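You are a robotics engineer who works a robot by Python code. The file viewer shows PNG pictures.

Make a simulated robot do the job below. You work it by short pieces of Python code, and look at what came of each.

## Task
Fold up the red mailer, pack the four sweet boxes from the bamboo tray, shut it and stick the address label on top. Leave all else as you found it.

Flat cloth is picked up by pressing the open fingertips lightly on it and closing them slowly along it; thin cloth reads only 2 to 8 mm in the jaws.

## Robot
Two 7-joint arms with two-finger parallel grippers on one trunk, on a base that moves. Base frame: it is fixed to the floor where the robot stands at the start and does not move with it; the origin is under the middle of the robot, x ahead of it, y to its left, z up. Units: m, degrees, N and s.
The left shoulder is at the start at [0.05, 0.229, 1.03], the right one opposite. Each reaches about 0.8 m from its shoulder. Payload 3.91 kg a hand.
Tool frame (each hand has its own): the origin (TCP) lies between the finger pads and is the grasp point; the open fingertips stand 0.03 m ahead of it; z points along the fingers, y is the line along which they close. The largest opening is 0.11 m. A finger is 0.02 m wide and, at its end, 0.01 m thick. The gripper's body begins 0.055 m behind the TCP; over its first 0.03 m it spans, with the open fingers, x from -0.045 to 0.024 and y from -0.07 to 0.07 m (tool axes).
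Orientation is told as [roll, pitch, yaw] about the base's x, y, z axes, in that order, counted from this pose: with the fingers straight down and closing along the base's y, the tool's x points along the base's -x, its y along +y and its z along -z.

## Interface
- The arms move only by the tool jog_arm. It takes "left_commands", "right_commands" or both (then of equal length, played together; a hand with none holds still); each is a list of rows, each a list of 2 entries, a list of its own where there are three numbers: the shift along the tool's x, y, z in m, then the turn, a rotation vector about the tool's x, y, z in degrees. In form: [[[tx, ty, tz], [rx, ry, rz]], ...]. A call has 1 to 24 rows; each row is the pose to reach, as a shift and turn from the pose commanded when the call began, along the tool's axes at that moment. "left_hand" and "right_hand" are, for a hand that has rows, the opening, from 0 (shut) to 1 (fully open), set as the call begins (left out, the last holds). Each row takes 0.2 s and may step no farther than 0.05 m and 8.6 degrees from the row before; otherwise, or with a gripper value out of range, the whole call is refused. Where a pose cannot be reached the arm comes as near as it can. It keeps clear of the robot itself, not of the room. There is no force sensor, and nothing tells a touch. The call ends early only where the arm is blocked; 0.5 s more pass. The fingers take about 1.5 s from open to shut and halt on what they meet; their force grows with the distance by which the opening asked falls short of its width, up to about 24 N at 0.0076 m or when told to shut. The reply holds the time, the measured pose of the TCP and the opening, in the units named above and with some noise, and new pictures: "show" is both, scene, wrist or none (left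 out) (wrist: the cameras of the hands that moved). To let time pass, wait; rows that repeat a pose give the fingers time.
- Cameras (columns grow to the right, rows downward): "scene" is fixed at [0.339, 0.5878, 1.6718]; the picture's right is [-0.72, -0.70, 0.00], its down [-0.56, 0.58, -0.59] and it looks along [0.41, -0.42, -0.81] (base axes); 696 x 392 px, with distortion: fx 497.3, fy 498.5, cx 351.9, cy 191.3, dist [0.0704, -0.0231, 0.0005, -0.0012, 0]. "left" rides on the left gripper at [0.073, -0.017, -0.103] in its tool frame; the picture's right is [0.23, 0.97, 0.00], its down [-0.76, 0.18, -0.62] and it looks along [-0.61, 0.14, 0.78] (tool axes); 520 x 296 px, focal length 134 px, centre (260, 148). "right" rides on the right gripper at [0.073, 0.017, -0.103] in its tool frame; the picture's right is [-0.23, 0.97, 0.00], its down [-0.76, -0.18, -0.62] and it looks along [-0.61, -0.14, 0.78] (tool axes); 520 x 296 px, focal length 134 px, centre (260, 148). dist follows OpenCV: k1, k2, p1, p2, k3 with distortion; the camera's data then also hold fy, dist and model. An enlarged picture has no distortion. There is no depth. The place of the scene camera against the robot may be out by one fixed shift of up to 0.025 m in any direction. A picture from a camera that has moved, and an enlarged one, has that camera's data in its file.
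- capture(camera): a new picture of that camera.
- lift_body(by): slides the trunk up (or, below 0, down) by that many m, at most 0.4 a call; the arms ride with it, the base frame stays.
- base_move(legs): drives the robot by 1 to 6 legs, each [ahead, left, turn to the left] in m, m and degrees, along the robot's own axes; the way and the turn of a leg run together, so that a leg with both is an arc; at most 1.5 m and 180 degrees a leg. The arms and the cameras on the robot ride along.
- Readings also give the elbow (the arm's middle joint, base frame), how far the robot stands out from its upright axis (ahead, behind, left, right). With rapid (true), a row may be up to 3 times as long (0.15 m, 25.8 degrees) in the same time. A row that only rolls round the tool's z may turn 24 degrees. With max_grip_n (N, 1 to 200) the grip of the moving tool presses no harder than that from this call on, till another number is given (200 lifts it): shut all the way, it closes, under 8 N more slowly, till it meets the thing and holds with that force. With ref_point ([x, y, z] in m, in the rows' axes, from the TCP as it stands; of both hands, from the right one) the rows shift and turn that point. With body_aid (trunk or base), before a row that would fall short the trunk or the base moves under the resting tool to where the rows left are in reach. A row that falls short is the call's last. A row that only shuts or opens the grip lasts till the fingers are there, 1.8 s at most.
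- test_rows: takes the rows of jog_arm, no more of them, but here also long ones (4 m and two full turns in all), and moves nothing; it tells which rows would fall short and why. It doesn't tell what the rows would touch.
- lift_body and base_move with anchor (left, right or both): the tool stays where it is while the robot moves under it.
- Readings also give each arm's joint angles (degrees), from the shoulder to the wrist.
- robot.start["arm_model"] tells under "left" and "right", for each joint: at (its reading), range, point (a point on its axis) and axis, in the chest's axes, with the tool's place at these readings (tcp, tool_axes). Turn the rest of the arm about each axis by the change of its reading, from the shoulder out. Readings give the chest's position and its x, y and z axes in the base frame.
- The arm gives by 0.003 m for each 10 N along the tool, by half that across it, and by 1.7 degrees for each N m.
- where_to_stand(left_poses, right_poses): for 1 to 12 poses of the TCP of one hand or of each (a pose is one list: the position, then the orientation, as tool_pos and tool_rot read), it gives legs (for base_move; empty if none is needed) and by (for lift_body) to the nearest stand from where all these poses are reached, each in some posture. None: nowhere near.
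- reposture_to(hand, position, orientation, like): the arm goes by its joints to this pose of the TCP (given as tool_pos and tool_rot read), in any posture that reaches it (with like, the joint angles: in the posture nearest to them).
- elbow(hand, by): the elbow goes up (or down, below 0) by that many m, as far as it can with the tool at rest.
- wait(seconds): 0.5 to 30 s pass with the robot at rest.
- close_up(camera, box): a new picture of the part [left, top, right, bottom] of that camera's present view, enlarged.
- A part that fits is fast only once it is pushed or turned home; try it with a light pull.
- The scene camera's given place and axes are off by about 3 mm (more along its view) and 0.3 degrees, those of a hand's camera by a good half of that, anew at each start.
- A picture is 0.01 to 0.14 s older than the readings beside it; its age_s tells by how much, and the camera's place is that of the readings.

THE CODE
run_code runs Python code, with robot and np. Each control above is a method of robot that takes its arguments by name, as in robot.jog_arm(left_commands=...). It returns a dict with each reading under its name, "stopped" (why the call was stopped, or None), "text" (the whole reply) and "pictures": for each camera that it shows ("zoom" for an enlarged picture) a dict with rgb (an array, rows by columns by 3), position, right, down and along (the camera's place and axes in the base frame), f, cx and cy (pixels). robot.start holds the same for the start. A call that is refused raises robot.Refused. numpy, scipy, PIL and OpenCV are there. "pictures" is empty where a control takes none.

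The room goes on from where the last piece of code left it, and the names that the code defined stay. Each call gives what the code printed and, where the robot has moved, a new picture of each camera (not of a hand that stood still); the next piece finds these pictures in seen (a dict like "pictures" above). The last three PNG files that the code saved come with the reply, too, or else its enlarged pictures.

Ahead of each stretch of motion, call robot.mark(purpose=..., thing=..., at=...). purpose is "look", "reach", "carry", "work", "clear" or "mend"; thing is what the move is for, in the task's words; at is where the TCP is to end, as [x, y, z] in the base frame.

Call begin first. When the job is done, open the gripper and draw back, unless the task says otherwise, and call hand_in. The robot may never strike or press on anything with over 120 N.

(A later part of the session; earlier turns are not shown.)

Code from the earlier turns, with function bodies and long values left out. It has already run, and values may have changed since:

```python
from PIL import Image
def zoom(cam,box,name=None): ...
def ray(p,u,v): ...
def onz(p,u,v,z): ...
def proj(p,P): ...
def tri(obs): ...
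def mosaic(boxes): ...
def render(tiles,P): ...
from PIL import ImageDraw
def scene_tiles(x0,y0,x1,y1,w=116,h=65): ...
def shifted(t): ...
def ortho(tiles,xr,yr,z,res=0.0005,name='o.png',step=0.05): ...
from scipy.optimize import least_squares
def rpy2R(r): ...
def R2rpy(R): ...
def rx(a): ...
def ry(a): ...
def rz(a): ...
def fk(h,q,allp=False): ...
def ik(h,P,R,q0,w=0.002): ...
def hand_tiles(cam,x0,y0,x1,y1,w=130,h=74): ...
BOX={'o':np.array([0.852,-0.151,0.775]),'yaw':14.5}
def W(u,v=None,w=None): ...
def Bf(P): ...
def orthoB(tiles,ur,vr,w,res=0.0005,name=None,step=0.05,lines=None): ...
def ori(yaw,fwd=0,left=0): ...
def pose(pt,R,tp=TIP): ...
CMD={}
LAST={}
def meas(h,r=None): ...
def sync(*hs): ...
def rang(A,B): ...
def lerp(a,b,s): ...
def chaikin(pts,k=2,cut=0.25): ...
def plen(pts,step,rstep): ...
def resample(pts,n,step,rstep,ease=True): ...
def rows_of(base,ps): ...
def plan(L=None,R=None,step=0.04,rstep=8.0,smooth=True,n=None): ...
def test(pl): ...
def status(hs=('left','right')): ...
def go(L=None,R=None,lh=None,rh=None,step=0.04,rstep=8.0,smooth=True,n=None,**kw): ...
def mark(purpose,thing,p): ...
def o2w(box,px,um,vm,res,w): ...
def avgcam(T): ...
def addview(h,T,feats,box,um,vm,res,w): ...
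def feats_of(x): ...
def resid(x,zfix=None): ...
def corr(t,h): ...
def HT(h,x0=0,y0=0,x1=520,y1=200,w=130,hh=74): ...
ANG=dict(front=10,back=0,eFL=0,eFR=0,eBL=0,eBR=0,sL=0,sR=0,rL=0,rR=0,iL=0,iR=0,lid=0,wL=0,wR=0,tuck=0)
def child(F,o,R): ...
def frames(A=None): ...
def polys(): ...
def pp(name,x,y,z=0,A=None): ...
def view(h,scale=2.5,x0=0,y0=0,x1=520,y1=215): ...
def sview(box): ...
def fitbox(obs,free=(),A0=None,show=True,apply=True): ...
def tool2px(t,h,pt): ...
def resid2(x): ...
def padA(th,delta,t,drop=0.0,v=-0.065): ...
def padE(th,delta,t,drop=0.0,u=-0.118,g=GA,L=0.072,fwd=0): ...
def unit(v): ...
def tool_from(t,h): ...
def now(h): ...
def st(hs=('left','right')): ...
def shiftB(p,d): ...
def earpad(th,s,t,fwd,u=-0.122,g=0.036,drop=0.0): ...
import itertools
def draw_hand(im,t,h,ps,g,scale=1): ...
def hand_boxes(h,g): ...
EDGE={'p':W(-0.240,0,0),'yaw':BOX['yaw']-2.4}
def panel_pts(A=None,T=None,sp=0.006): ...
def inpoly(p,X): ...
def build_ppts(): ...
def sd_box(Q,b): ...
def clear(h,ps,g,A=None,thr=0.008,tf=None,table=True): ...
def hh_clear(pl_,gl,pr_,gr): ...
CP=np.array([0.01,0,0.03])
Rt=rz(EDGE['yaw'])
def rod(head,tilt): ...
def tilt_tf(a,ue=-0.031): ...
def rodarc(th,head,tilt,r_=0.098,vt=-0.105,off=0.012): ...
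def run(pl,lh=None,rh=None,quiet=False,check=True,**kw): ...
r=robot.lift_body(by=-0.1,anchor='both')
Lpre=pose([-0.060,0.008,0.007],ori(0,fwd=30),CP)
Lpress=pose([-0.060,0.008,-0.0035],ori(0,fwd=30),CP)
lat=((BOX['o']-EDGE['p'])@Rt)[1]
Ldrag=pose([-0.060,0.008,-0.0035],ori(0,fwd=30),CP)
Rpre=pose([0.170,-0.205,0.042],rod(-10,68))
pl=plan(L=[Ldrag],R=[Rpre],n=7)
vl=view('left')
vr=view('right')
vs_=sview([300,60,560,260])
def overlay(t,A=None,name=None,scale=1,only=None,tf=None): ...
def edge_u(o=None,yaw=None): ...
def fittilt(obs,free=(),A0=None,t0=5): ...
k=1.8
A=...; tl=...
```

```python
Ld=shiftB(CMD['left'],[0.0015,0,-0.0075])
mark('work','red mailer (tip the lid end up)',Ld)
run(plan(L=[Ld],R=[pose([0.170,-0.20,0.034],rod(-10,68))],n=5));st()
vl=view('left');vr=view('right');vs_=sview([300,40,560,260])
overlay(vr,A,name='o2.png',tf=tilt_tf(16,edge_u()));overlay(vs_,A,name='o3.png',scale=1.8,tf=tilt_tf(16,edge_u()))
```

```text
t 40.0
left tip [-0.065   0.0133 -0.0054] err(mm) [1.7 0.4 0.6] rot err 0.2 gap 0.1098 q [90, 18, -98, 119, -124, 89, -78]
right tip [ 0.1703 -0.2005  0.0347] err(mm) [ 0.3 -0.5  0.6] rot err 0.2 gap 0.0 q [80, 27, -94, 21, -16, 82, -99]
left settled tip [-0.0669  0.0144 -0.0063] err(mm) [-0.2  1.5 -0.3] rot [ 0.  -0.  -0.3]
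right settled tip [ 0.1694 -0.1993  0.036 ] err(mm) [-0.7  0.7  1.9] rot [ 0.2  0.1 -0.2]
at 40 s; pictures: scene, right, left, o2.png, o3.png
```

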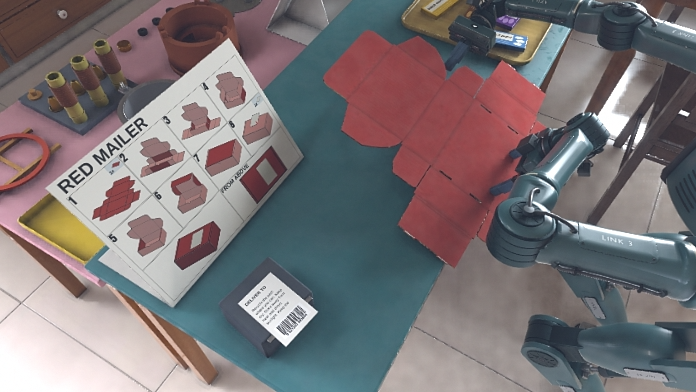

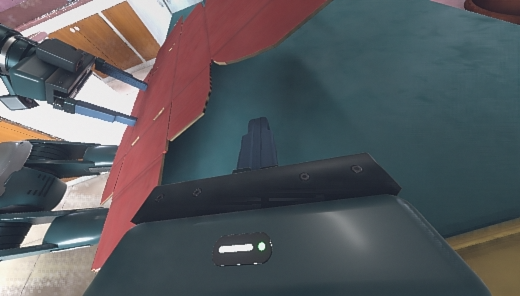

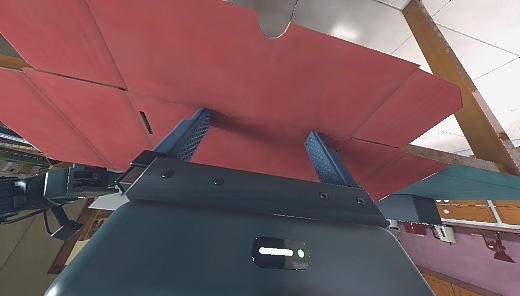

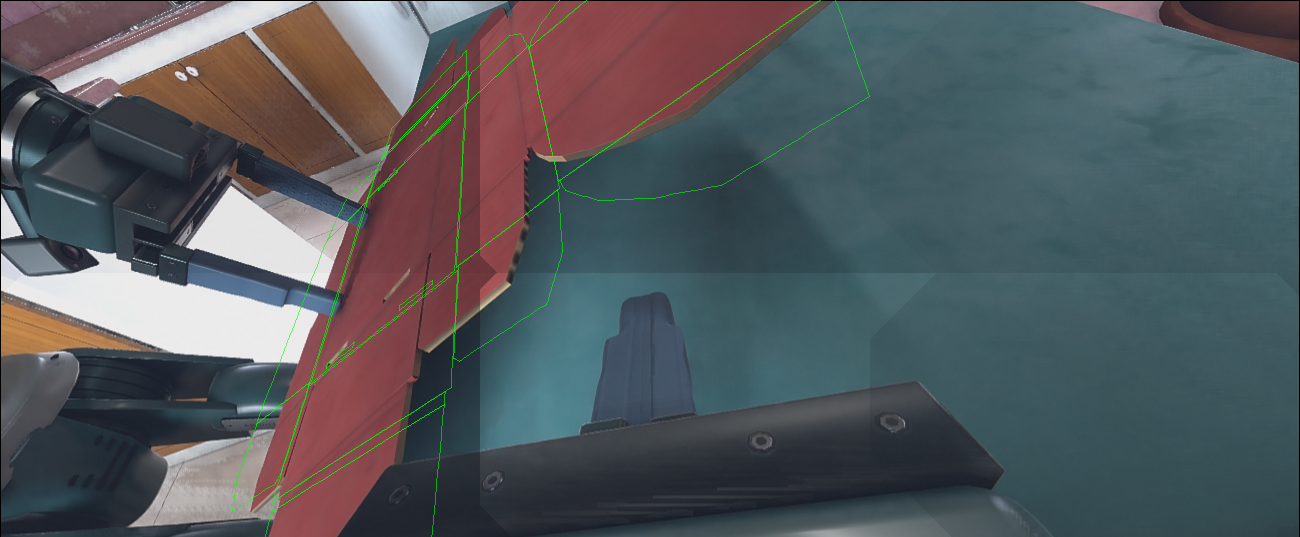

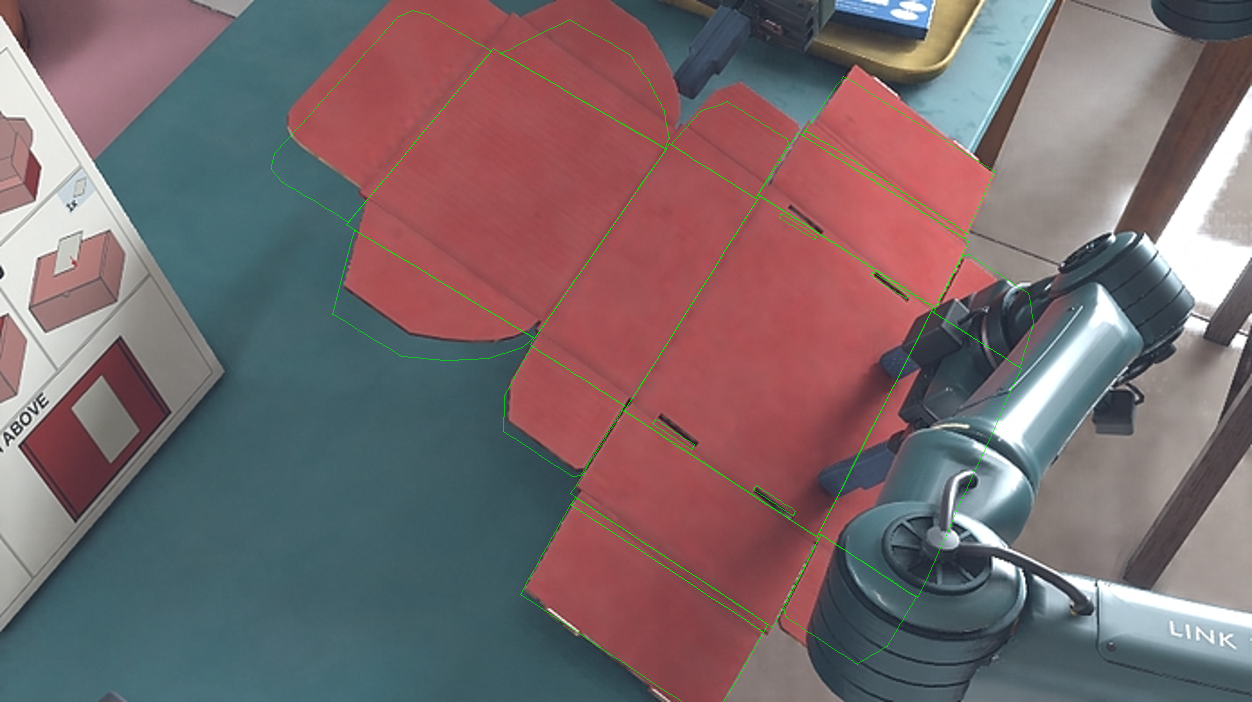

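```python
k=1.8
tl,A=fittilt([(vr,(338,353),'base',(-0.0403,-0.1138)),(vr,(397,286),'base',(0.0403,-0.1138)),(vr,(530,150),'back',(0.0782,-0.112)),(vr,(424,346),'eBR',(0.072,0.006)),
 (vs_,(678/k,431/k),'base',(0.0403,0.1138)),(vs_,(805/k,220/k),'base',(0.0403,-0.1138)),(vs_,(891/k,286/k),'base',(-0.0403,-0.1138)),(vs_,(774/k,501/k),'base',(-0.0403,0.1138)),(vs_,(540/k,323/k),'back',(0.0782,0.112)),(vs_,(681/k,124/k),'back',(0.0782,-0.112)),(vs_,(361/k,191/k),'lid',(0.153,0.1093)),(vs_,(513/k,13/k),'lid',(0.153,-0.1093))],free=('back','lid'),t0=20)
for head,tilt,tip in ((-10,68,[0.165,-0.10,0.022]),(-5,72,[0.163,-0.105,0.026]),(-5,72,[0.168,-0.108,0.03]),(0,72,[0.16,-0.108,0.03])):
    p=pose(tip,rod(head,tilt))
    print(head,tilt,tip,robot.test_rows(right_commands=rows_of(CMD['right'],[p]))['text'][:100])
    print('  now',clear('right',p,0,A,tf=tilt_tf(tl,edge_u())))
    for a in (30,27,24,21): print('  back',a,clear('right',p,0,dict(back=a),thr=0.001))
```

```text
shift [0.4 1.  0. ] dyaw -0.30 tilt 22.6 {'back': -1.9, 'lid': -1.5} res [0.6 0.4 2.4 1.  2.3 0.4 1.1 0.9 2.1 3.8 1.2 1.8]
edge u -0.048282480274513026
-10 68 [0.165, -0.1, 0.022] every row is in reach
  now [('eBR', 'carr-', 3.9), ('eBR', 'body', -15.5), ('eBR', 'body2', 7.9), ('sR', 'body', 7.8)]
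  back 30 [('eBR', 'fing-', -1.9), ('eBR', 'carr-', -5.3), ('eBR', 'body', -1.4), ('eBR', 'knob', -0.7), ('wR', 'fing+', -3.1), ('wR', 'carr+', -0.6), ('wR', 'fing-', -2.8), ('wR', 'body', -2.4)]
  back 27 [('back', 'fing-', -0.5), ('eBR', 'fing-', -3.1), ('eBR', 'carr-', -3.7), ('eBR', 'body', 0.9), ('eBR', 'knob', 0.5), ('lid', 'fing-', -0.2), ('wR', 'fing+', -6.8), ('wR', 'fing-', -6.2), ('wR', 'body', 0.3)]
  back 24 [('back', 'fing-', -2.3), ('eBR', 'fing-', -3.7), ('eBR', 'carr-', -0.7), ('lid', 'tip-', -1.6), ('wR', 'fing+', -8.4), ('wR', 'tip-', -1.9), ('wR', 'fing-', -8.2)]
  back 21 [('back', 'fing-', -2.9), ('eBR', 'fing-', -4.3), ('lid', 'tip+', -2.0), ('lid', 'tip-', -5.2), ('wR', 'tip+', -2.2), ('wR', 'fing+', -8.2), ('wR', 'tip-', -4.8), ('wR', 'fing-', -8.0)]
-5 72 [0.163, -0.105, 0.026] every row is in reach
  now [('eBR', 'body', -11.5)]
  back 30 [('eBR', 'carr-', -0.1), ('eBR', 'body', 0.8), ('wR', 'fing+', -1.5), ('wR', 'carr+', 0.8), ('wR', 'fing-', -2.1)]
  back 27 [('eBR', 'fing-', 0.0), ('eBR', 'carr-', -1.1), ('lid', 'tip-', 0.6), ('wR', 'fing+', -5.5), ('wR', 'tip-', -0.7), ('wR', 'fing-', -5.7)]
  back 24 [('eBR', 'fing-', -1.5), ('eBR', 'carr-', -0.5), ('lid', 'tip+', 0.6), ('lid', 'tip-', -2.4), ('wR', 'tip+', -1.2), ('wR', 'fing+', -8.2), ('wR', 'tip-', -2.8), ('wR', 'fing-', -7.6)]
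  back 21 [('eBR', 'fing-', -2.9), ('lid', 'tip+', -3.4), ('lid', 'tip-', -5.8), ('wR', 'tip+', -3.5), ('wR', 'fing+', -8.0), ('wR', 'tip-', -5.2), ('wR', 'fing-', -5.9)]
-5 72 [0.168, -0.108, 0.03] every row is in reach
  now [('eBR', 'body', -8.1)]
  back 30 [('wR', 'fing+', -2.8), ('wR', 'carr+', 0.5), ('wR', 'fing-', -4.9)]
  back 27 [('lid', 'tip-', 0.3), ('wR', 'fing+', -7.0), ('wR', 'tip-', -1.1), ('wR', 'fing-', -8.4)]
  back 24 [('lid', 'tip+', 0.2), ('lid', 'tip-', -2.9), ('wR', 'tip+', -1.4), ('wR', 'fing+', -8.4), ('wR', 'tip-', -4.8), ('wR', 'fing-', -8.0)]
  back 21 [('lid', 'tip+', -3.9), ('lid', 'tip-', -4.1), ('wR', 'tip+', -4.4), ('wR', 'fing+', -7.7), ('wR', 'tip-', -4.1), ('wR', 'fing-', -7.2)]
0 72 [0.16, -0.108, 0.03] right hand would fall short: row 1 (row 1: joint 4 at its end (1 is at the shoulder); short by 0.023
  now [('eBR', 'body', -4.7)]
  back 30 [('wR', 'fing+', -3.9), ('wR', 'tip-', -0.7), ('wR', 'fing-', -4.6), ('wR', 'body', 0.6)]
  back 27 [('eBR', 'fing-', -0.6), ('lid', 'tip-', -2.1), ('wR', 'tip+', -0.9), ('wR', 'fing+', -7.9), ('wR', 'tip-', -3.1), ('wR', 'fing-', -6.3), ('wR', 'body', 0.7)]
  back 24 [('back', 'tip-', 0.8), ('eBR', 'fing-', -2.1), ('lid', 'tip+', -2.5), ('lid', 'tip-', -4.3), ('wR', 'tip+', -3.9), ('wR', 'fing+', -8.4), ('wR', 'tip-', -4.7), ('wR', 'fing-', -5.0)]
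  back 21 [('back', 'tip-', -0.8), ('eBR', 'tip-', 0.3), ('eBR', 'fing-', -3.5), ('lid', 'tip+', -4.1), ('lid', 'tip-', -3.0), ('wR', 'tip+', -5.7), ('wR', 'fing+', -6.6), ('wR', 'tip-', -5.6), ('wR', 'fing-', -3.7)]
at 40 s; pictures: scene
```

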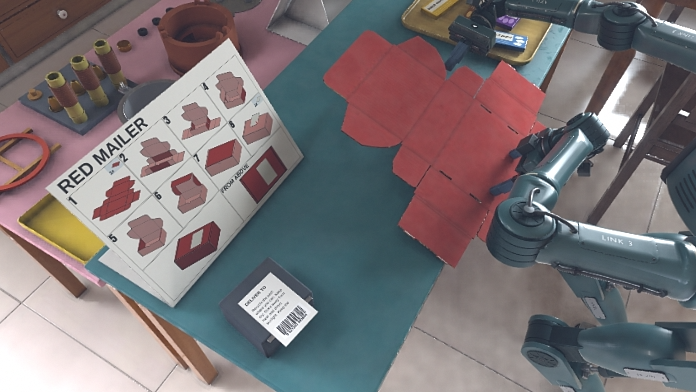

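```python
Rin=pose([0.168,-0.119,0.024],rod(-8,72))
print(clear('right',Rin,0,A,tf=tilt_tf(tl,edge_u())),clear('right',Rin,0,A,tf=tilt_tf(12,edge_u())))
mark('reach','red mailer (under the lid)',Rin)
go(R=[Rin],n=5)
c=Bf(CMD['left'][0]+CMD['left'][1]@CP);print(c)
ps=[pose([c[0],c[1],c[2]+0.003],ori(0,fwd=30),CP),pose([c[0],c[1],c[2]+0.008],ori(0,fwd=30),CP),pose([c[0]+0.006,c[1]-0.002,0.008],ori(0,fwd=31),CP),pose([-0.04,0.004,0.019],ori(0,fwd=33),CP),pose([-0.005,-0.004,0.026],ori(0,fwd=35),CP),pose([0.02,-0.008,0.023],ori(0,fwd=36),CP),pose([0.024,-0.008,0.014],ori(0,fwd=36),CP),pose([0.025,-0.008,0.006],ori(0,fwd=36),CP),pose([0.025,-0.008,-0.001],ori(0,fwd=36),CP),pose([0.025,-0.008,-0.0045],ori(0,fwd=36),CP)]
mark('work','red mailer (hold floor panel)',ps[-1])
run({'left':ps});st()
vl=view('left');vr=view('right');vs_=sview([300,20,560,260])
overlay(vr,dict(back=22),name='o2.png');overlay(vs_,dict(back=22),name='o3.png',scale=1.8)
```

```text
[('eBR', 'body', -1.9), ('table', 'knob', 7.1)] [('eBR', 'tip-', 7.0), ('eBR', 'fing-', 0.0), ('eBR', 'carr-', 1.7), ('eBR', 'body', 6.6), ('wR', 'tip+', 3.7), ('wR', 'fing+', -1.4), ('wR', 'tip-', 2.7), ('wR', 'fing-', 0.3), ('table', 'knob', 7.1)]
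t 41.5
right tip [ 0.1673 -0.1201  0.025 ] err(mm) [-0.7 -1.   1.1] rot err 0.3 gap 0.0 q [77, 26, -91, 32, -15, 71, -98]
[-0.0758  0.0115 -0.011 ]
t 43.8
left tip [ 0.0352 -0.0106  0.008 ] err(mm) [ 1.8 -2.7  6.4] rot err 0.9 gap 0.1099 q [91, 14, -99, 100, -128, 81, -88]
left settled tip [ 0.0338 -0.0089  0.0063] err(mm) [ 0.3 -1.   4.7] rot [-0.1 -0.8  0.3]
right settled tip [ 0.1651 -0.119   0.0229] err(mm) [-2.8  0.  -0.9] rot [-0.5  0.   0.2]
at 44 s; pictures: scene, right, left, o2.png, o3.png
```

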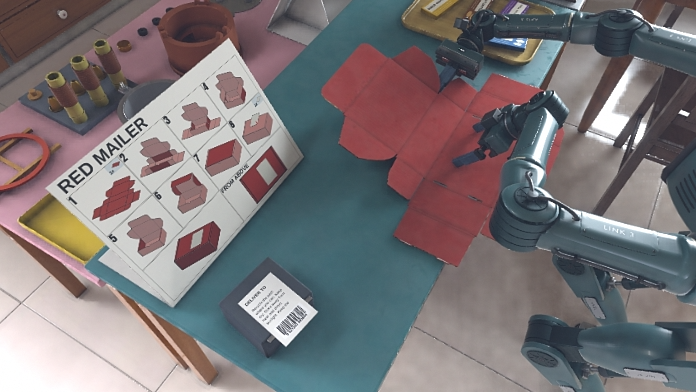

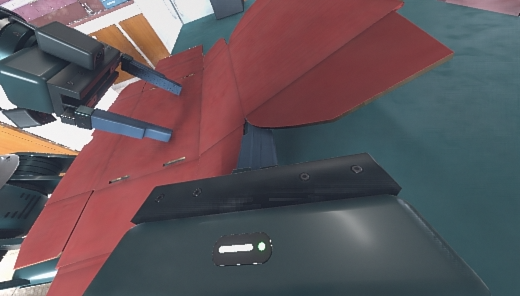

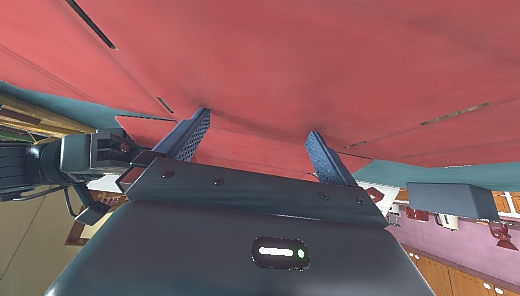

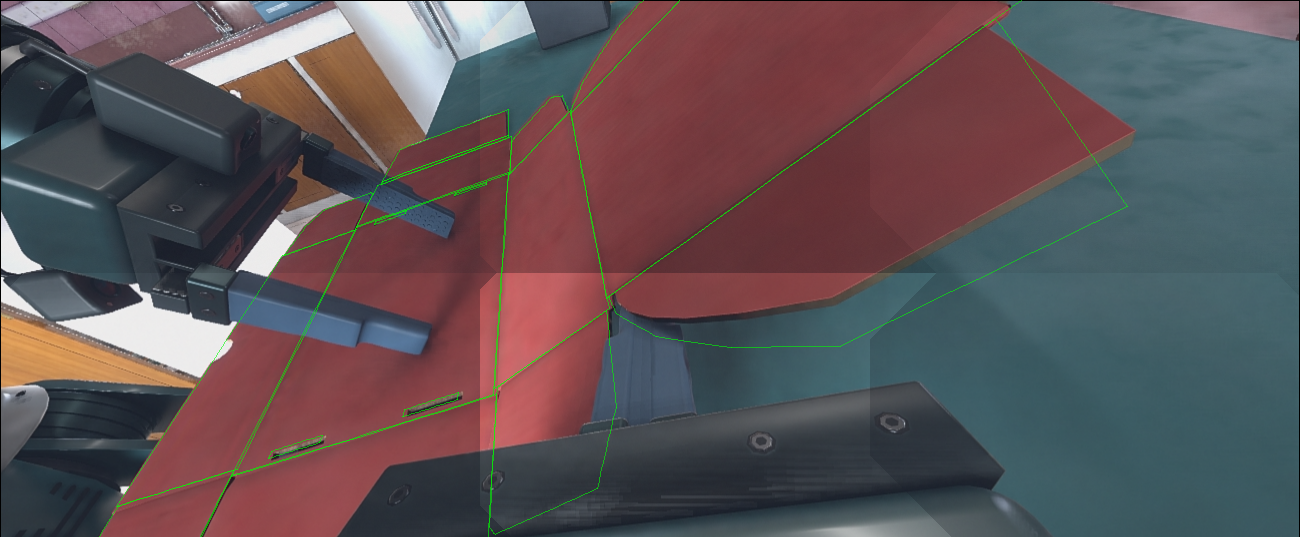

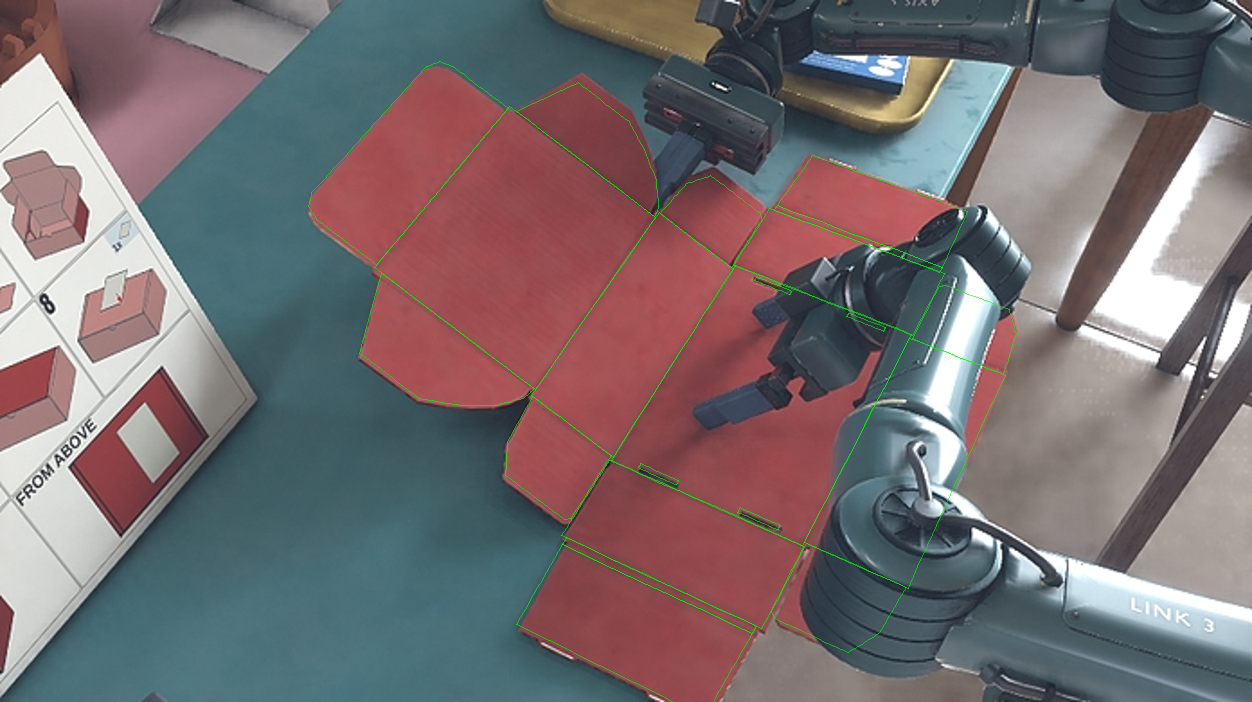

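```python
def rodB(th,r_=0.092,off=0.0125):
    head=np.interp(th,[22,40,60,90],[-8,-6,-2,0]);tilt=np.interp(th,[22,50,80],[72,78,80]);vt=np.interp(th,[22,40,70],[-0.119,-0.117,-0.111])
    return rodarc(th,head,tilt,r_,vt,off)
for th in (30,45,60,75,90,106): print(th,clear('right',rodB(th),0,dict(back=th),thr=0.002))
ths=[26,32,40,48,56,64,72,80,88,95,101,105,106,106,102,94,84,74,68]
ps=[rodB(t) for t in ths]
mark('work','red mailer (back wall)',rodB(106))
run({'right':ps});st()
vl=view('left');vr=view('right');vs_=sview([340,0,600,240])
overlay(vr,dict(back=85),name='o2.png');overlay(vs_,dict(back=85),name='o3.png',scale=1.8)
```

```text
30 [('eBR', 'fing-', 1.0), ('wR', 'tip+', 0.2), ('wR', 'fing+', -5.2), ('wR', 'tip-', -3.8), ('wR', 'fing-', -4.5)]
45 [('wR', 'tip+', 1.8), ('wR', 'fing+', -2.7), ('wR', 'tip-', -3.0), ('wR', 'fing-', -7.5)]
60 [('lid', 'tip-', 0.5), ('wR', 'fing+', 0.7), ('wR', 'tip-', -1.7), ('wR', 'fing-', -8.0)]
75 [('lid', 'tip-', -0.5), ('wR', 'tip-', -1.0), ('wR', 'fing-', -6.5)]
90 [('lid', 'tip-', 1.5), ('wR', 'tip-', 1.5), ('wR', 'fing-', -3.5)]
106 [('lid', 'tip-', 1.9), ('wR', 'tip-', -0.1), ('wR', 'fing-', -3.9)]
t 48.0
right tip [ 0.1217 -0.1154  0.0824] err(mm) [-1.  -4.   0.7] rot err 0.4 gap 0.0 q [79, 35, -89, 49, -11, 72, -97]
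left settled tip [ 0.0349 -0.0092  0.0077] err(mm) [ 1.4 -1.3  6. ] rot [-0.1 -0.9  0.5]
right settled tip [ 0.1197 -0.1138  0.0809] err(mm) [-2.8 -2.5 -0.9] rot [ 0.4 -0.   0.6]
at 48 s; pictures: scene, right, o2.png, o3.png
```

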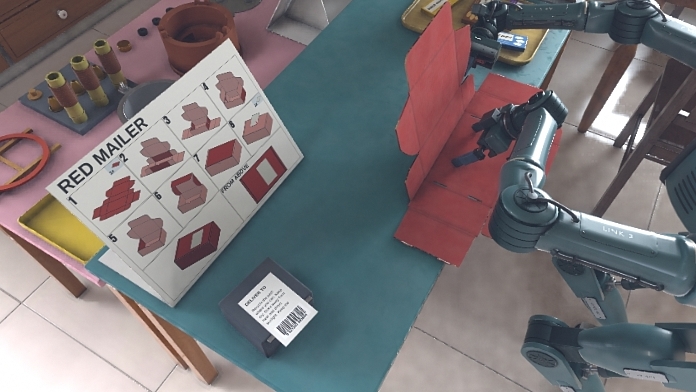

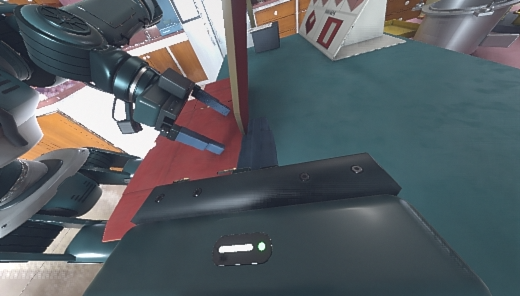

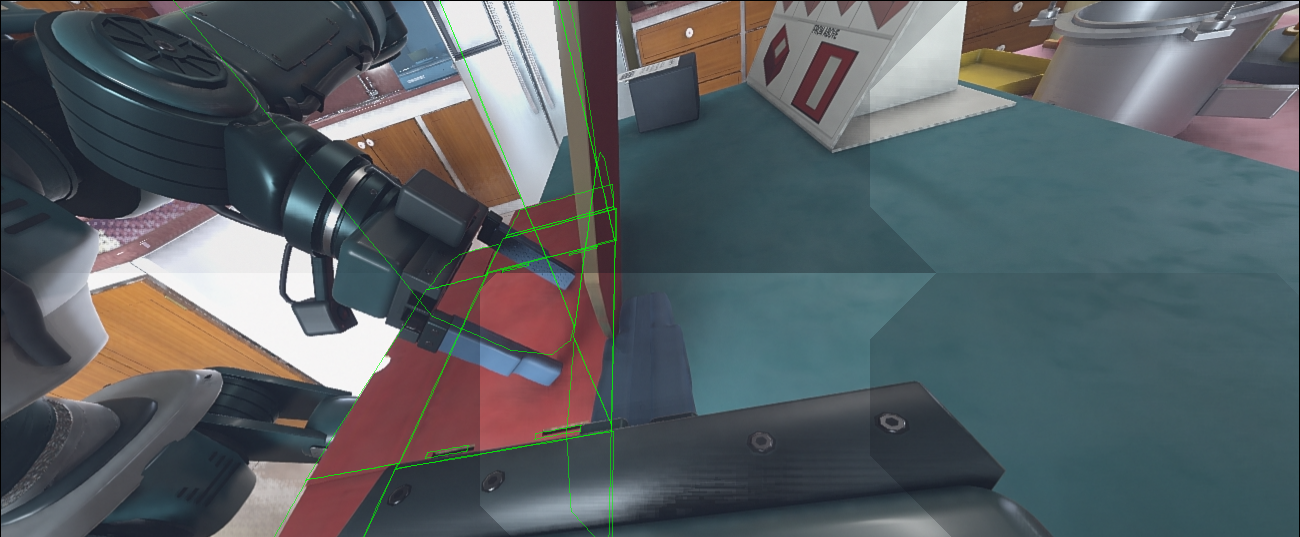

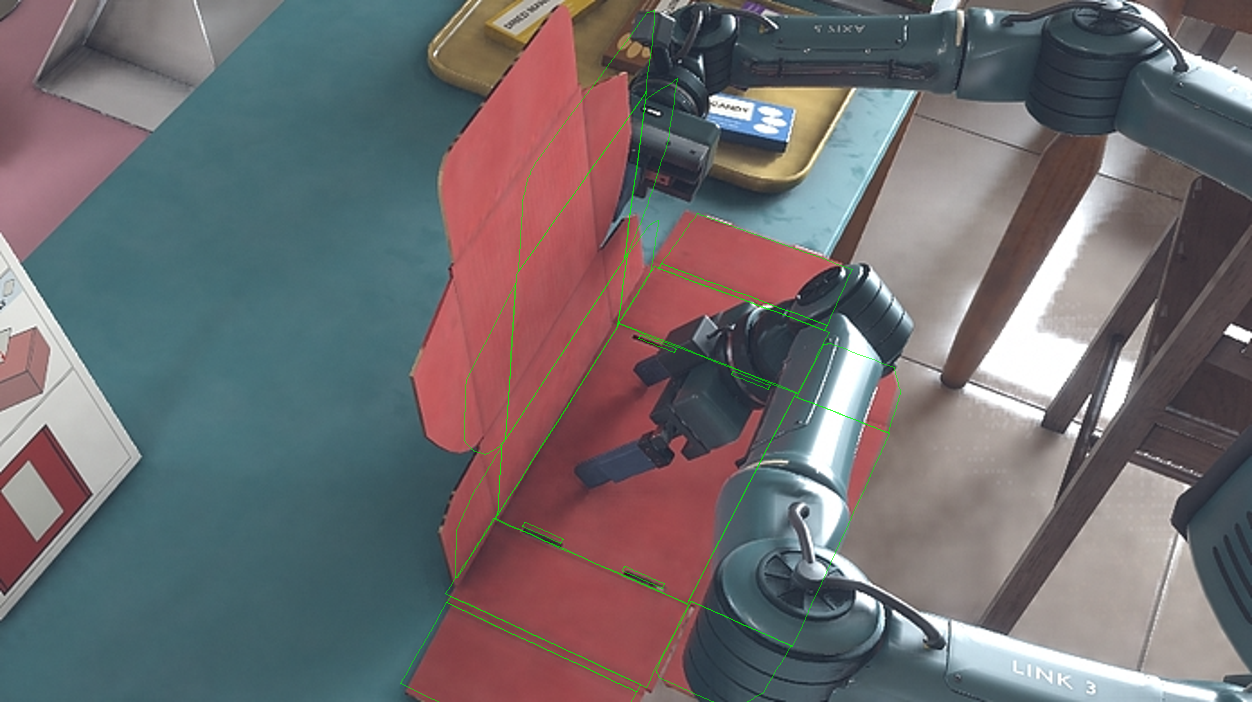

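```python
k=1.8
s_=fitbox([(vr,(451,451),'base',(-0.0403,-0.1138)),(vr,(559,432),'base',(0.0403,-0.1138)),(vs_,(540/k,535/k),'base',(0.0403,0.1138)),(vs_,(641/k,579/k),'base',(-0.0403,0.1138)),(vs_,(452/k,264/k),'lid',(0.153,0.1093,0)),(vs_,(583/k,87/k),'lid',(0.153,-0.1093,0)),(vs_,(601/k,248/k),'back',(0.0782,-0.112,0)),(vs_,(478/k,446/k),'back',(0.0782,0.112,0)),(vs_,(413/k,377/k),'wL',(0.0705,-0.121,0)),(vs_,(625/k,73/k),'wR',(0.0705,0.121,0))],free=('back','lid','wL','wR'),A0=dict(back=70))
overlay(vs_,name='o3.png',scale=1.8)
z=zoom('right',[210,95,297,145],'z1.png')
print(clear('right',now('right'),0,thr=0.01))
```

```text
shift(mm, box axes) [0.7 2.6 0. ] dyaw 0.85 {'back': np.float64(71.9), 'lid': np.float64(3.4), 'wL': np.float64(1.6), 'wR': np.float64(1.8)} res [2.1 3.8 1.5 1.6 0.6 1.9 5.2 5.  3.1 0.3]
[('back', 'tip-', 5.7), ('eBR', 'tip-', 5.5), ('eBR', 'fing-', 0.6), ('lid', 'tip-', 6.1), ('wR', 'fing+', 9.3), ('wR', 'tip-', 1.4), ('wR', 'fing-', -4.2)]
at 48 s; pictures: o3.png, z1.png
```

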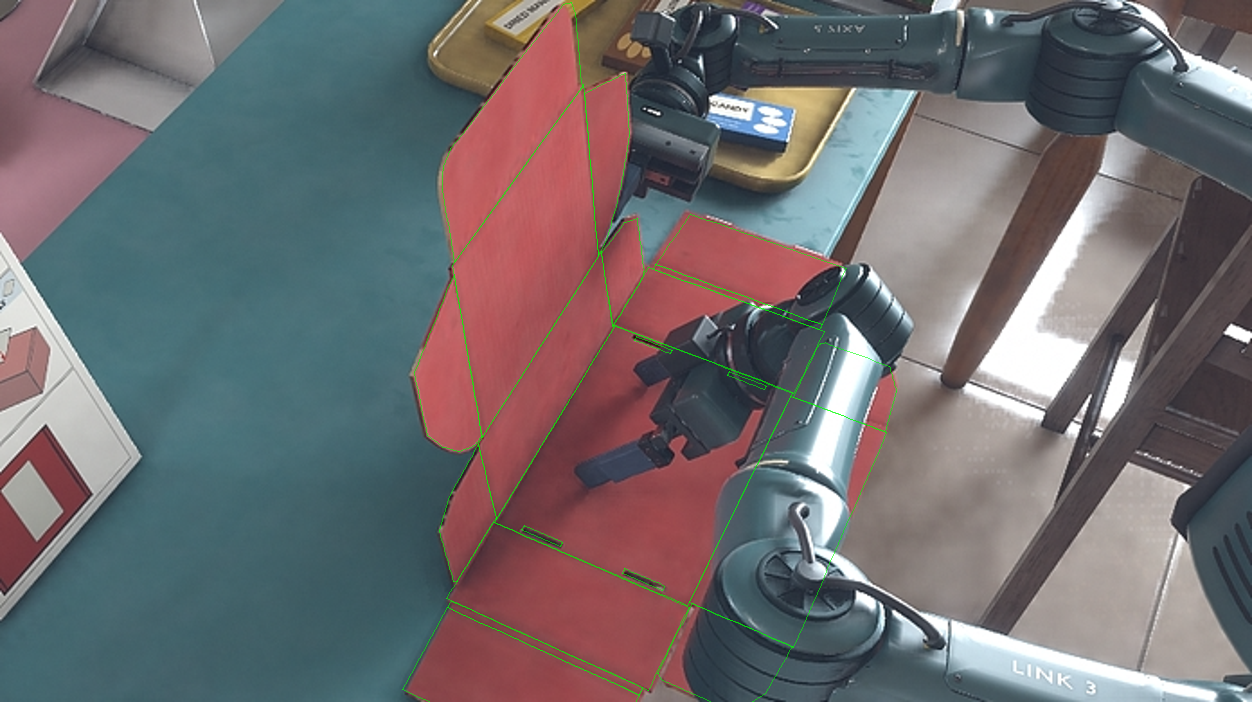

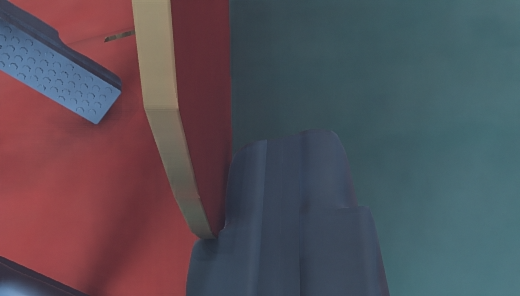

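```python
ANG.update(wL=0,wR=0,lid=0)
Lc=CMD['left'];cpw=Lc[0]+Lc[1]@CP
def leanL(f):
    R=rz(BOX['yaw'])@ry(-f)@rz(-BOX['yaw'])@Lc[1]; return (cpw-R@CP,R)
ths=[76,86,96,105,113,119,124,126,126,122,113,102,92,84,80]
ps=[rodB(t) for t in ths]
ls=[leanL(min(10,2.5*(i+1))) for i in range(len(ps))]
print(clear('left',ls[-1],0.11,dict(back=126),thr=0.006),hh_clear(ls[-1],0.11,rodB(126),0),clear('right',rodB(126),0,dict(back=126),thr=0.004))
mark('work','red mailer (back wall)',rodB(126))
run({'left':ls,'right':ps});st()
vr=view('right');vs_=sview([340,0,600,240])
overlay(vr,dict(back=88),name='o2.png');overlay(vs_,dict(back=88),name='o3.png',scale=1.8)
z=zoom('right',[210,95,297,145],'z1.png')
```

```text
[('base', 'tip+', -3.9), ('base', 'fing+', 5.2), ('base', 'tip-', -5.0), ('base', 'fing-', 4.8), ('lid', 'knob', 4.4), ('table', 'tip+', -4.4), ('table', 'tip-', -4.7)] (0.0416, 'carr-', 'tip-') [('lid', 'tip-', 1.8), ('wR', 'tip-', -1.5), ('wR', 'fing-', -3.0)]
t 51.4
left tip [ 0.0322 -0.012   0.0087] err(mm) [ 0.8 -0.7  5.7] rot err 1.0 gap 0.1099 q [90, 14, -103, 106, -141, 82, -80]
right tip [ 0.1038 -0.1136  0.0912] err(mm) [-1.1 -2.6  1.7] rot err 0.6 gap 0.0 q [79, 37, -88, 54, -11, 72, -97]
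left settled tip [ 0.0304 -0.0115  0.0073] err(mm) [-0.9 -0.1  4.3] rot [-0.1 -0.8 -0.5]
right settled tip [ 0.104  -0.1123  0.0911] err(mm) [-0.8 -1.3  1.5] rot [ 0.4 -0.2  0.6]
at 51 s; pictures: scene, right, left, o2.png, o3.png, z1.png
```

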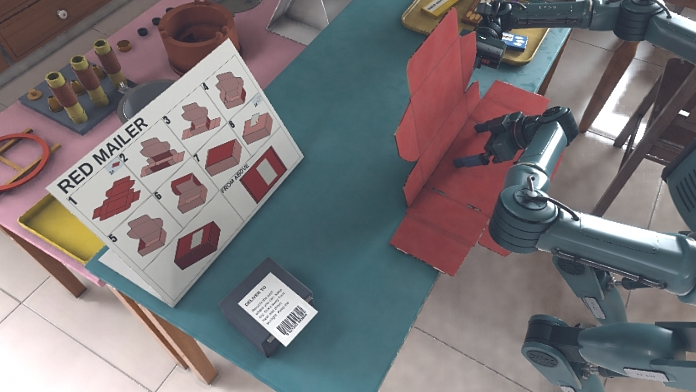

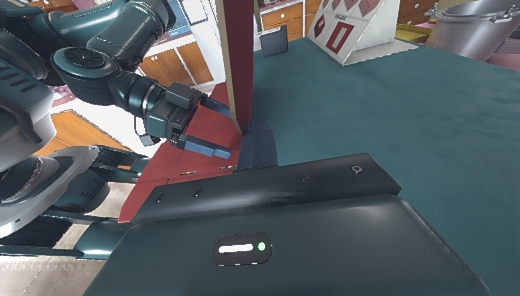

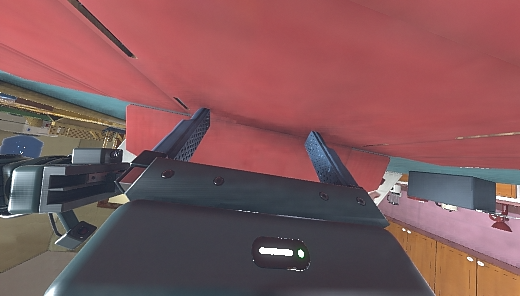

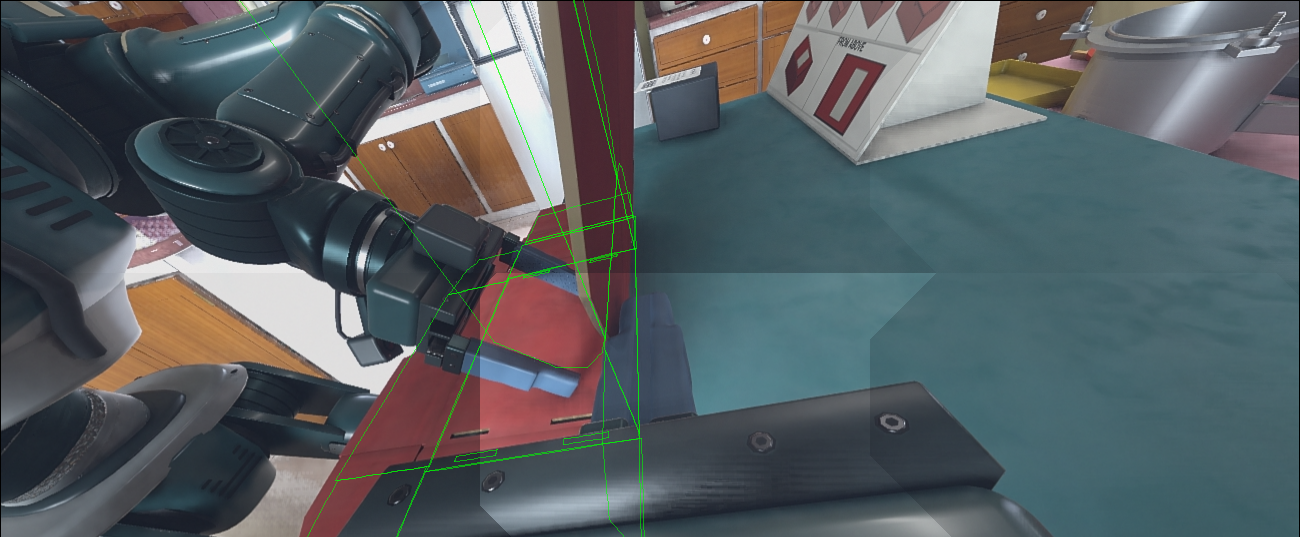

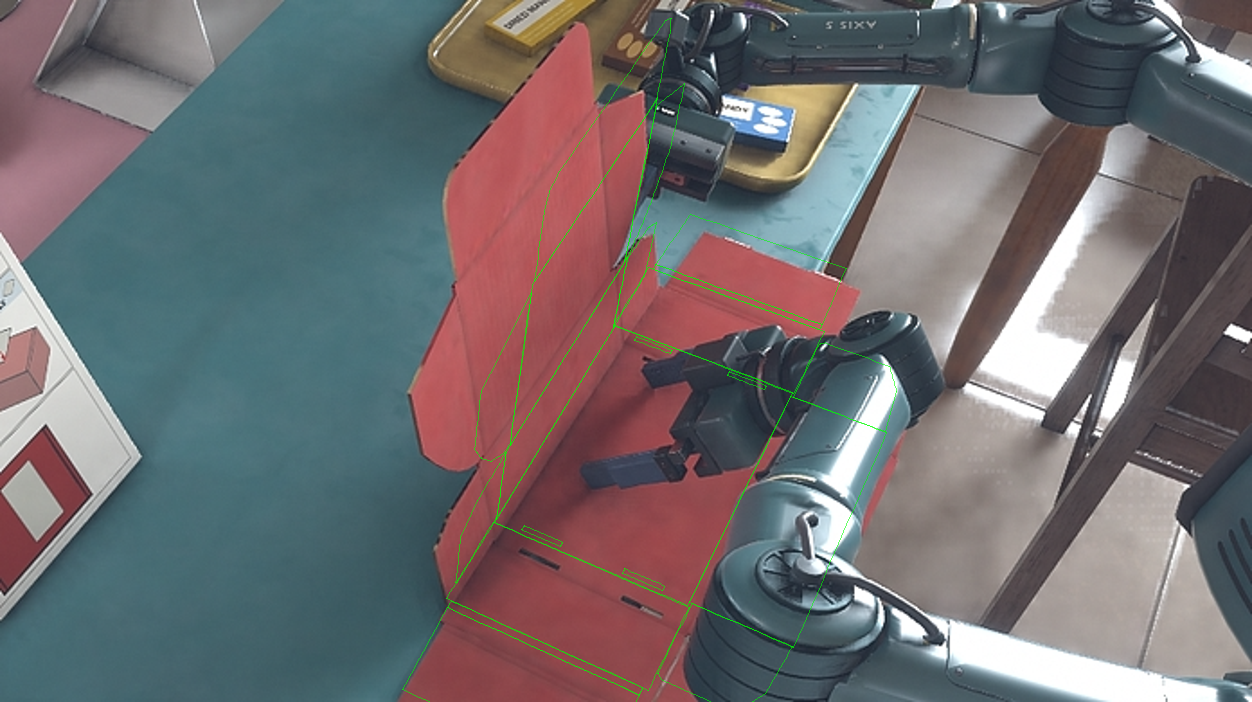

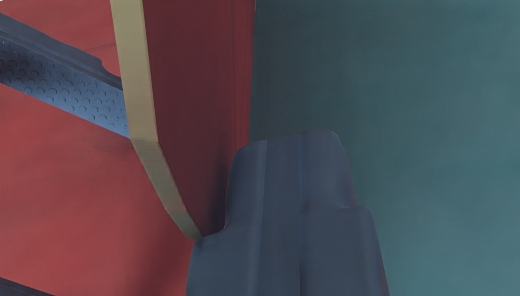

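```python
k=1.8
vl=view('left')
s_=fitbox([(vr,(470,433),'base',(-0.0403,-0.1138)),(vr,(572,419),'base',(0.0403,-0.1138)),(vs_,(539/k,559/k),'base',(0.0403,0.1138)),(vs_,(642/k,606/k),'base',(-0.0403,0.1138)),(vs_,(456/k,285/k),'lid',(0.153,0.1093,0)),(vs_,(597/k,104/k),'lid',(0.153,-0.1093,0)),(vs_,(613/k,268/k),'back',(0.0782,-0.112,0)),(vs_,(478/k,466/k),'back',(0.0782,0.112,0)),(vs_,(411/k,392/k),'wL',(0.0705,-0.121,0)),(vs_,(643/k,91/k),'wR',(0.0705,0.121,0))],free=('back','lid','wL','wR'),A0=dict(back=75))
overlay(vs_,name='o3.png',scale=1.8);overlay(vl,name='o1.png');overlay(vr,name='o2.png')
print(clear('right',now('right'),0,thr=0.01));print(edge_u(),BOX);st()
```

```text
shift(mm, box axes) [-9.8 20.6  0. ] dyaw -1.52 {'back': np.float64(74.3), 'lid': np.float64(1.4), 'wL': np.float64(-0.7), 'wR': np.float64(3.7)} res [1.8 2.4 1.7 2.1 0.5 0.9 5.3 5.  0.4 0.3]
[('wR', 'tip-', 3.2), ('wR', 'fing-', -0.6)]
-0.038952774882770325 {'o': array([ 0.6317, -0.1255,  0.7816]), 'yaw': np.float64(12.975664483233711)}
left settled tip [ 0.0411 -0.0309  0.0073] err(mm) [-0.9 -0.2  4.3] rot [-0.1 -0.8 -0.5]
right settled tip [ 0.1172 -0.1298  0.0911] err(mm) [-0.8 -1.3  1.5] rot [ 0.4 -0.2  0.6]
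at 51 s; pictures: o3.png, o1.png, o2.png
```

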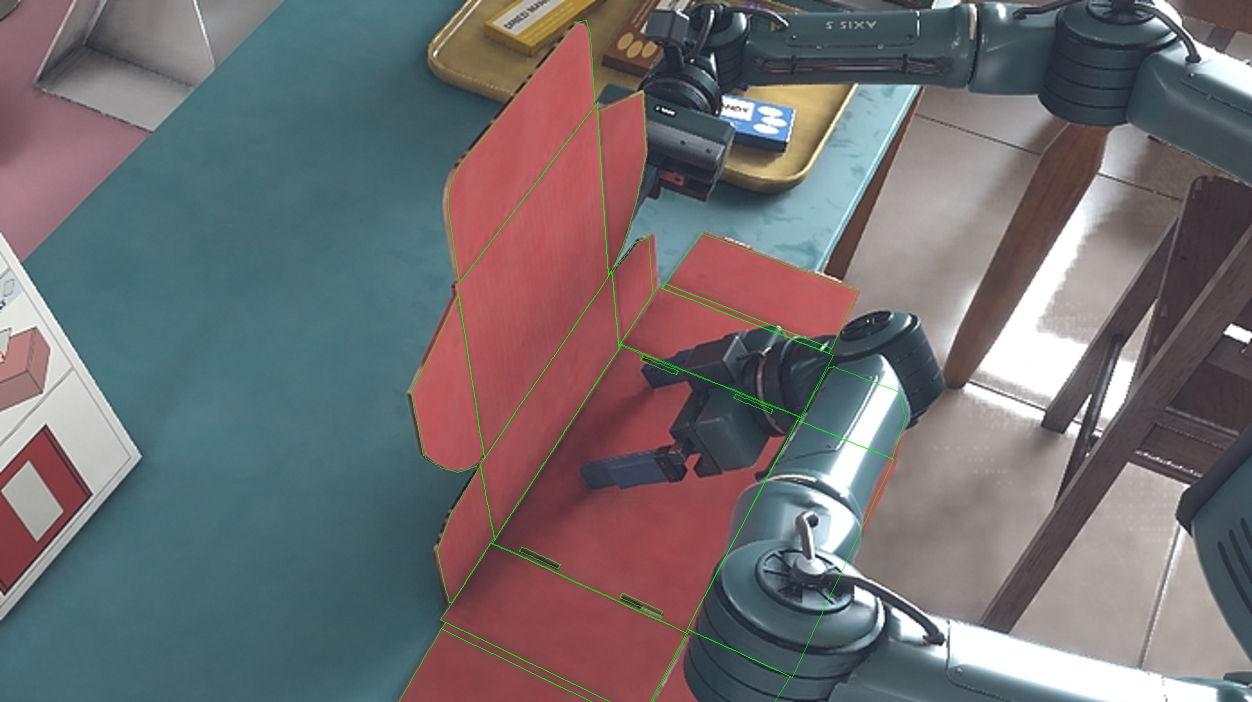

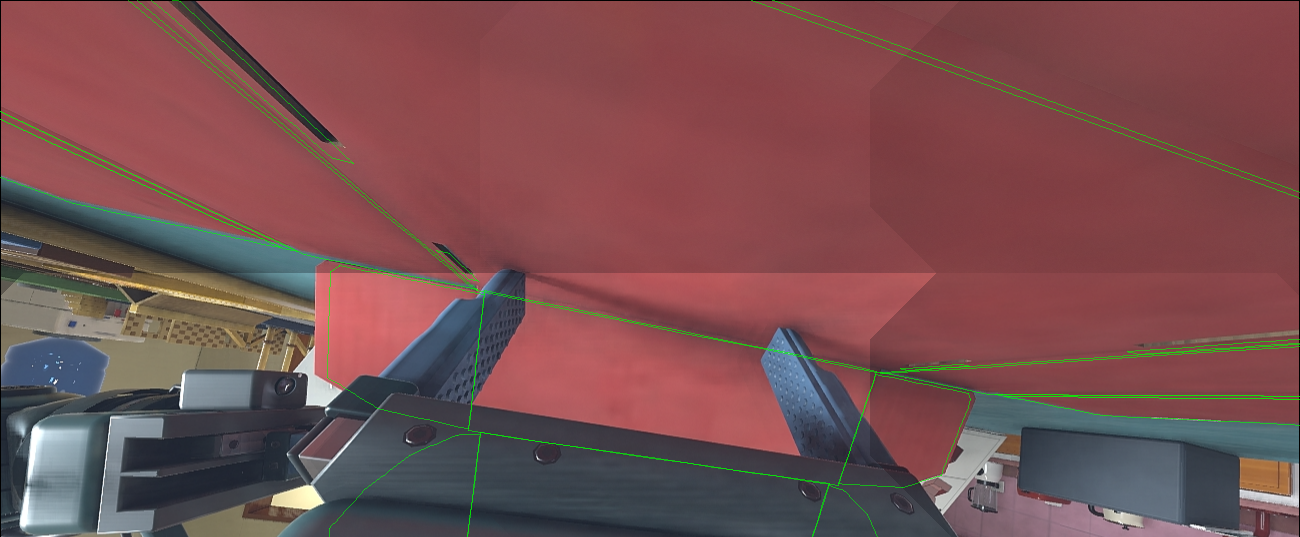

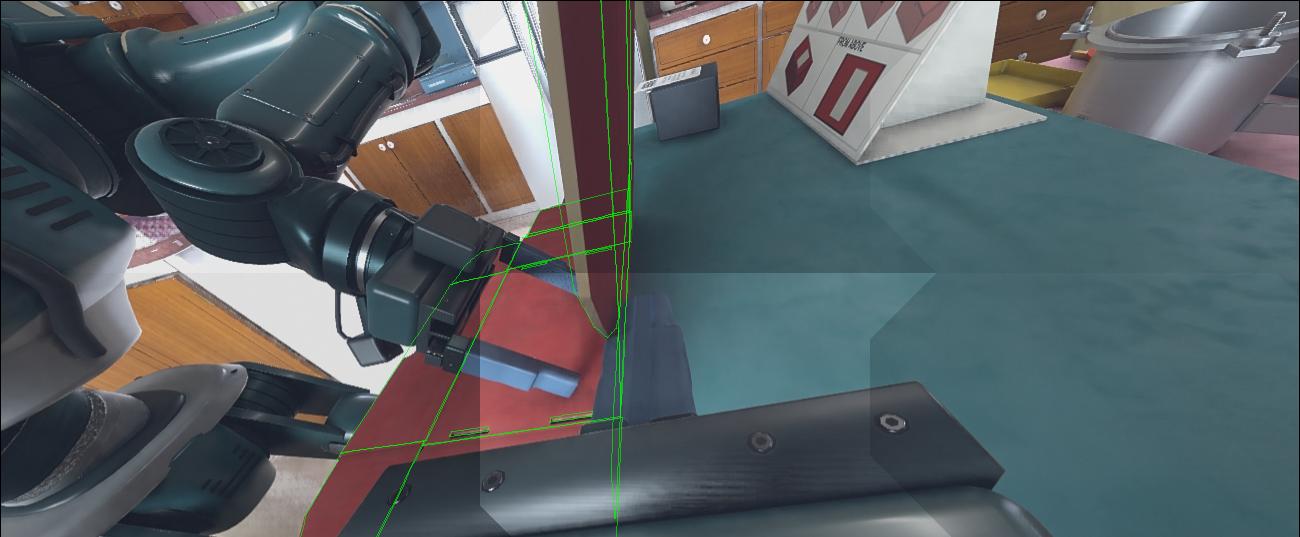

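```python
ANG.update(wL=0,wR=0,lid=0,back=74)
def wallpush(h,th,R,g,name,x,y,A=None,gap=0.0,parts=('tip+','tip-')):
    "pose with the fingertips' nearest corner on the outer face of panel name at local (x,y)"
    F=frames({**(A or {}),name:th})[name];n=rz(BOX['yaw'])@F[1][:,2]
    C=np.concatenate([np.array(list(itertools.product(*hand_boxes(h,g)[k]))) for k in parts]);C=C[C[:,2]>0.029]
    d=(C-C.mean(0))@R.T@n
    return (W(F[0]+F[1]@np.array([x,y,-0.001-gap]))-n*d.max()-R@C.mean(0),R)
for head,tilt,vt in ((10,58,-0.10),(15,60,-0.10),(15,70,-0.102),(20,60,-0.098)):
    print(head,tilt,vt)
    ps=[wallpush('right',th,rod(head,tilt),0,'back',0.064,vt) for th in (74,90,105,120,135)]
    for th,p in zip((74,90,105,120,135),ps): print('  ',th,[c for c in clear('right',p,0,dict(back=th),thr=0.002) if 'tip' not in c[1]])
    print(robot.test_rows(right_commands=rows_of(CMD['right'],ps))['text'][:150])
Lhold=pose([0.002,-0.035,-0.0065],ori(0,fwd=46),CP)
print(clear('left',Lhold,0.11,dict(back=135),thr=0.012),hh_clear(Lhold,0.11,ps[-1],0))
```

```text
10 58 -0.1
   74 [('back', 'fing-', -4.1), ('eBR', 'fing-', -3.6), ('lid', 'fing-', 0.9), ('wR', 'fing-', -4.3), ('wR', 'carr-', -6.9), ('wR', 'body', -7.0), ('wR', 'cam', -11.0)]
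   90 [('back', 'fing-', -1.6), ('eBR', 'fing-', -1.5), ('lid', 'fing-', 1.3), ('wR', 'fing-', -1.5), ('wR', 'carr-', 0.5), ('wR', 'body', -5.6)]
   105 [('back', 'fing-', 1.9), ('eBR', 'fing-', 0.9), ('wR', 'body', -5.9)]
   120 [('wR', 'body', -6.7)]
   135 []
every row is in reach
15 60 -0.1
   74 [('back', 'fing-', -2.7), ('eBR', 'fing-', -2.4), ('wR', 'fing-', -2.7), ('wR', 'carr-', -4.0), ('wR', 'body', -4.1), ('wR', 'cam', -6.2)]
   90 [('back', 'fing-', -0.3), ('eBR', 'fing-', 0.1), ('wR', 'fing-', -0.2), ('wR', 'body', -2.3)]
   105 [('wR', 'body', -1.5)]
   120 [('wR', 'body', -1.3)]
   135 []
every row is in reach
15 70 -0.102
   74 [('back', 'fing-', 1.2), ('eBR', 'fing-', -1.9), ('wR', 'fing-', 1.5), ('wR', 'cam', 1.8)]
   90 [('eBR', 'fing-', -0.1), ('wR', 'fing-', -0.4)]
   105 [('eBR', 'fing-', 1.0)]
   120 []
   135 []
every row is in reach
20 60 -0.098
   74 [('back', 'fing-', -1.5), ('eBR', 'fing-', -0.5), ('lid', 'fing-', 1.7), ('wR', 'fing-', -1.3), ('wR', 'carr-', -0.9), ('wR', 'body', -4.3), ('wR', 'cam', -2.7)]
   90 [('back', 'fing-', 1.4), ('eBR', 'fing-', 1.6), ('wR', 'fing-', 0.9), ('wR', 'body', -1.7)]
   105 [('wR', 'body', 0.1)]
   120 []
   135 []
every row is in reach
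[('base', 'tip+', -5.7), ('base', 'fing+', 2.8), ('base', 'tip-', -5.7), ('base', 'fing-', 2.8), ('front', 'cam', 11.7), ('lid', 'knob', 2.1), ('lid', 'wrist', 6.2), ('tuck', 'wrist', 6.8), ('table', 'tip+', -6.5), ('table', 'fing+', 5.3), ('table', 'tip-', -6.5), ('table', 'fing-', 5.3)] (0.0389, 'fing-', 'tip-')
at 51 s; pictures: scene
```

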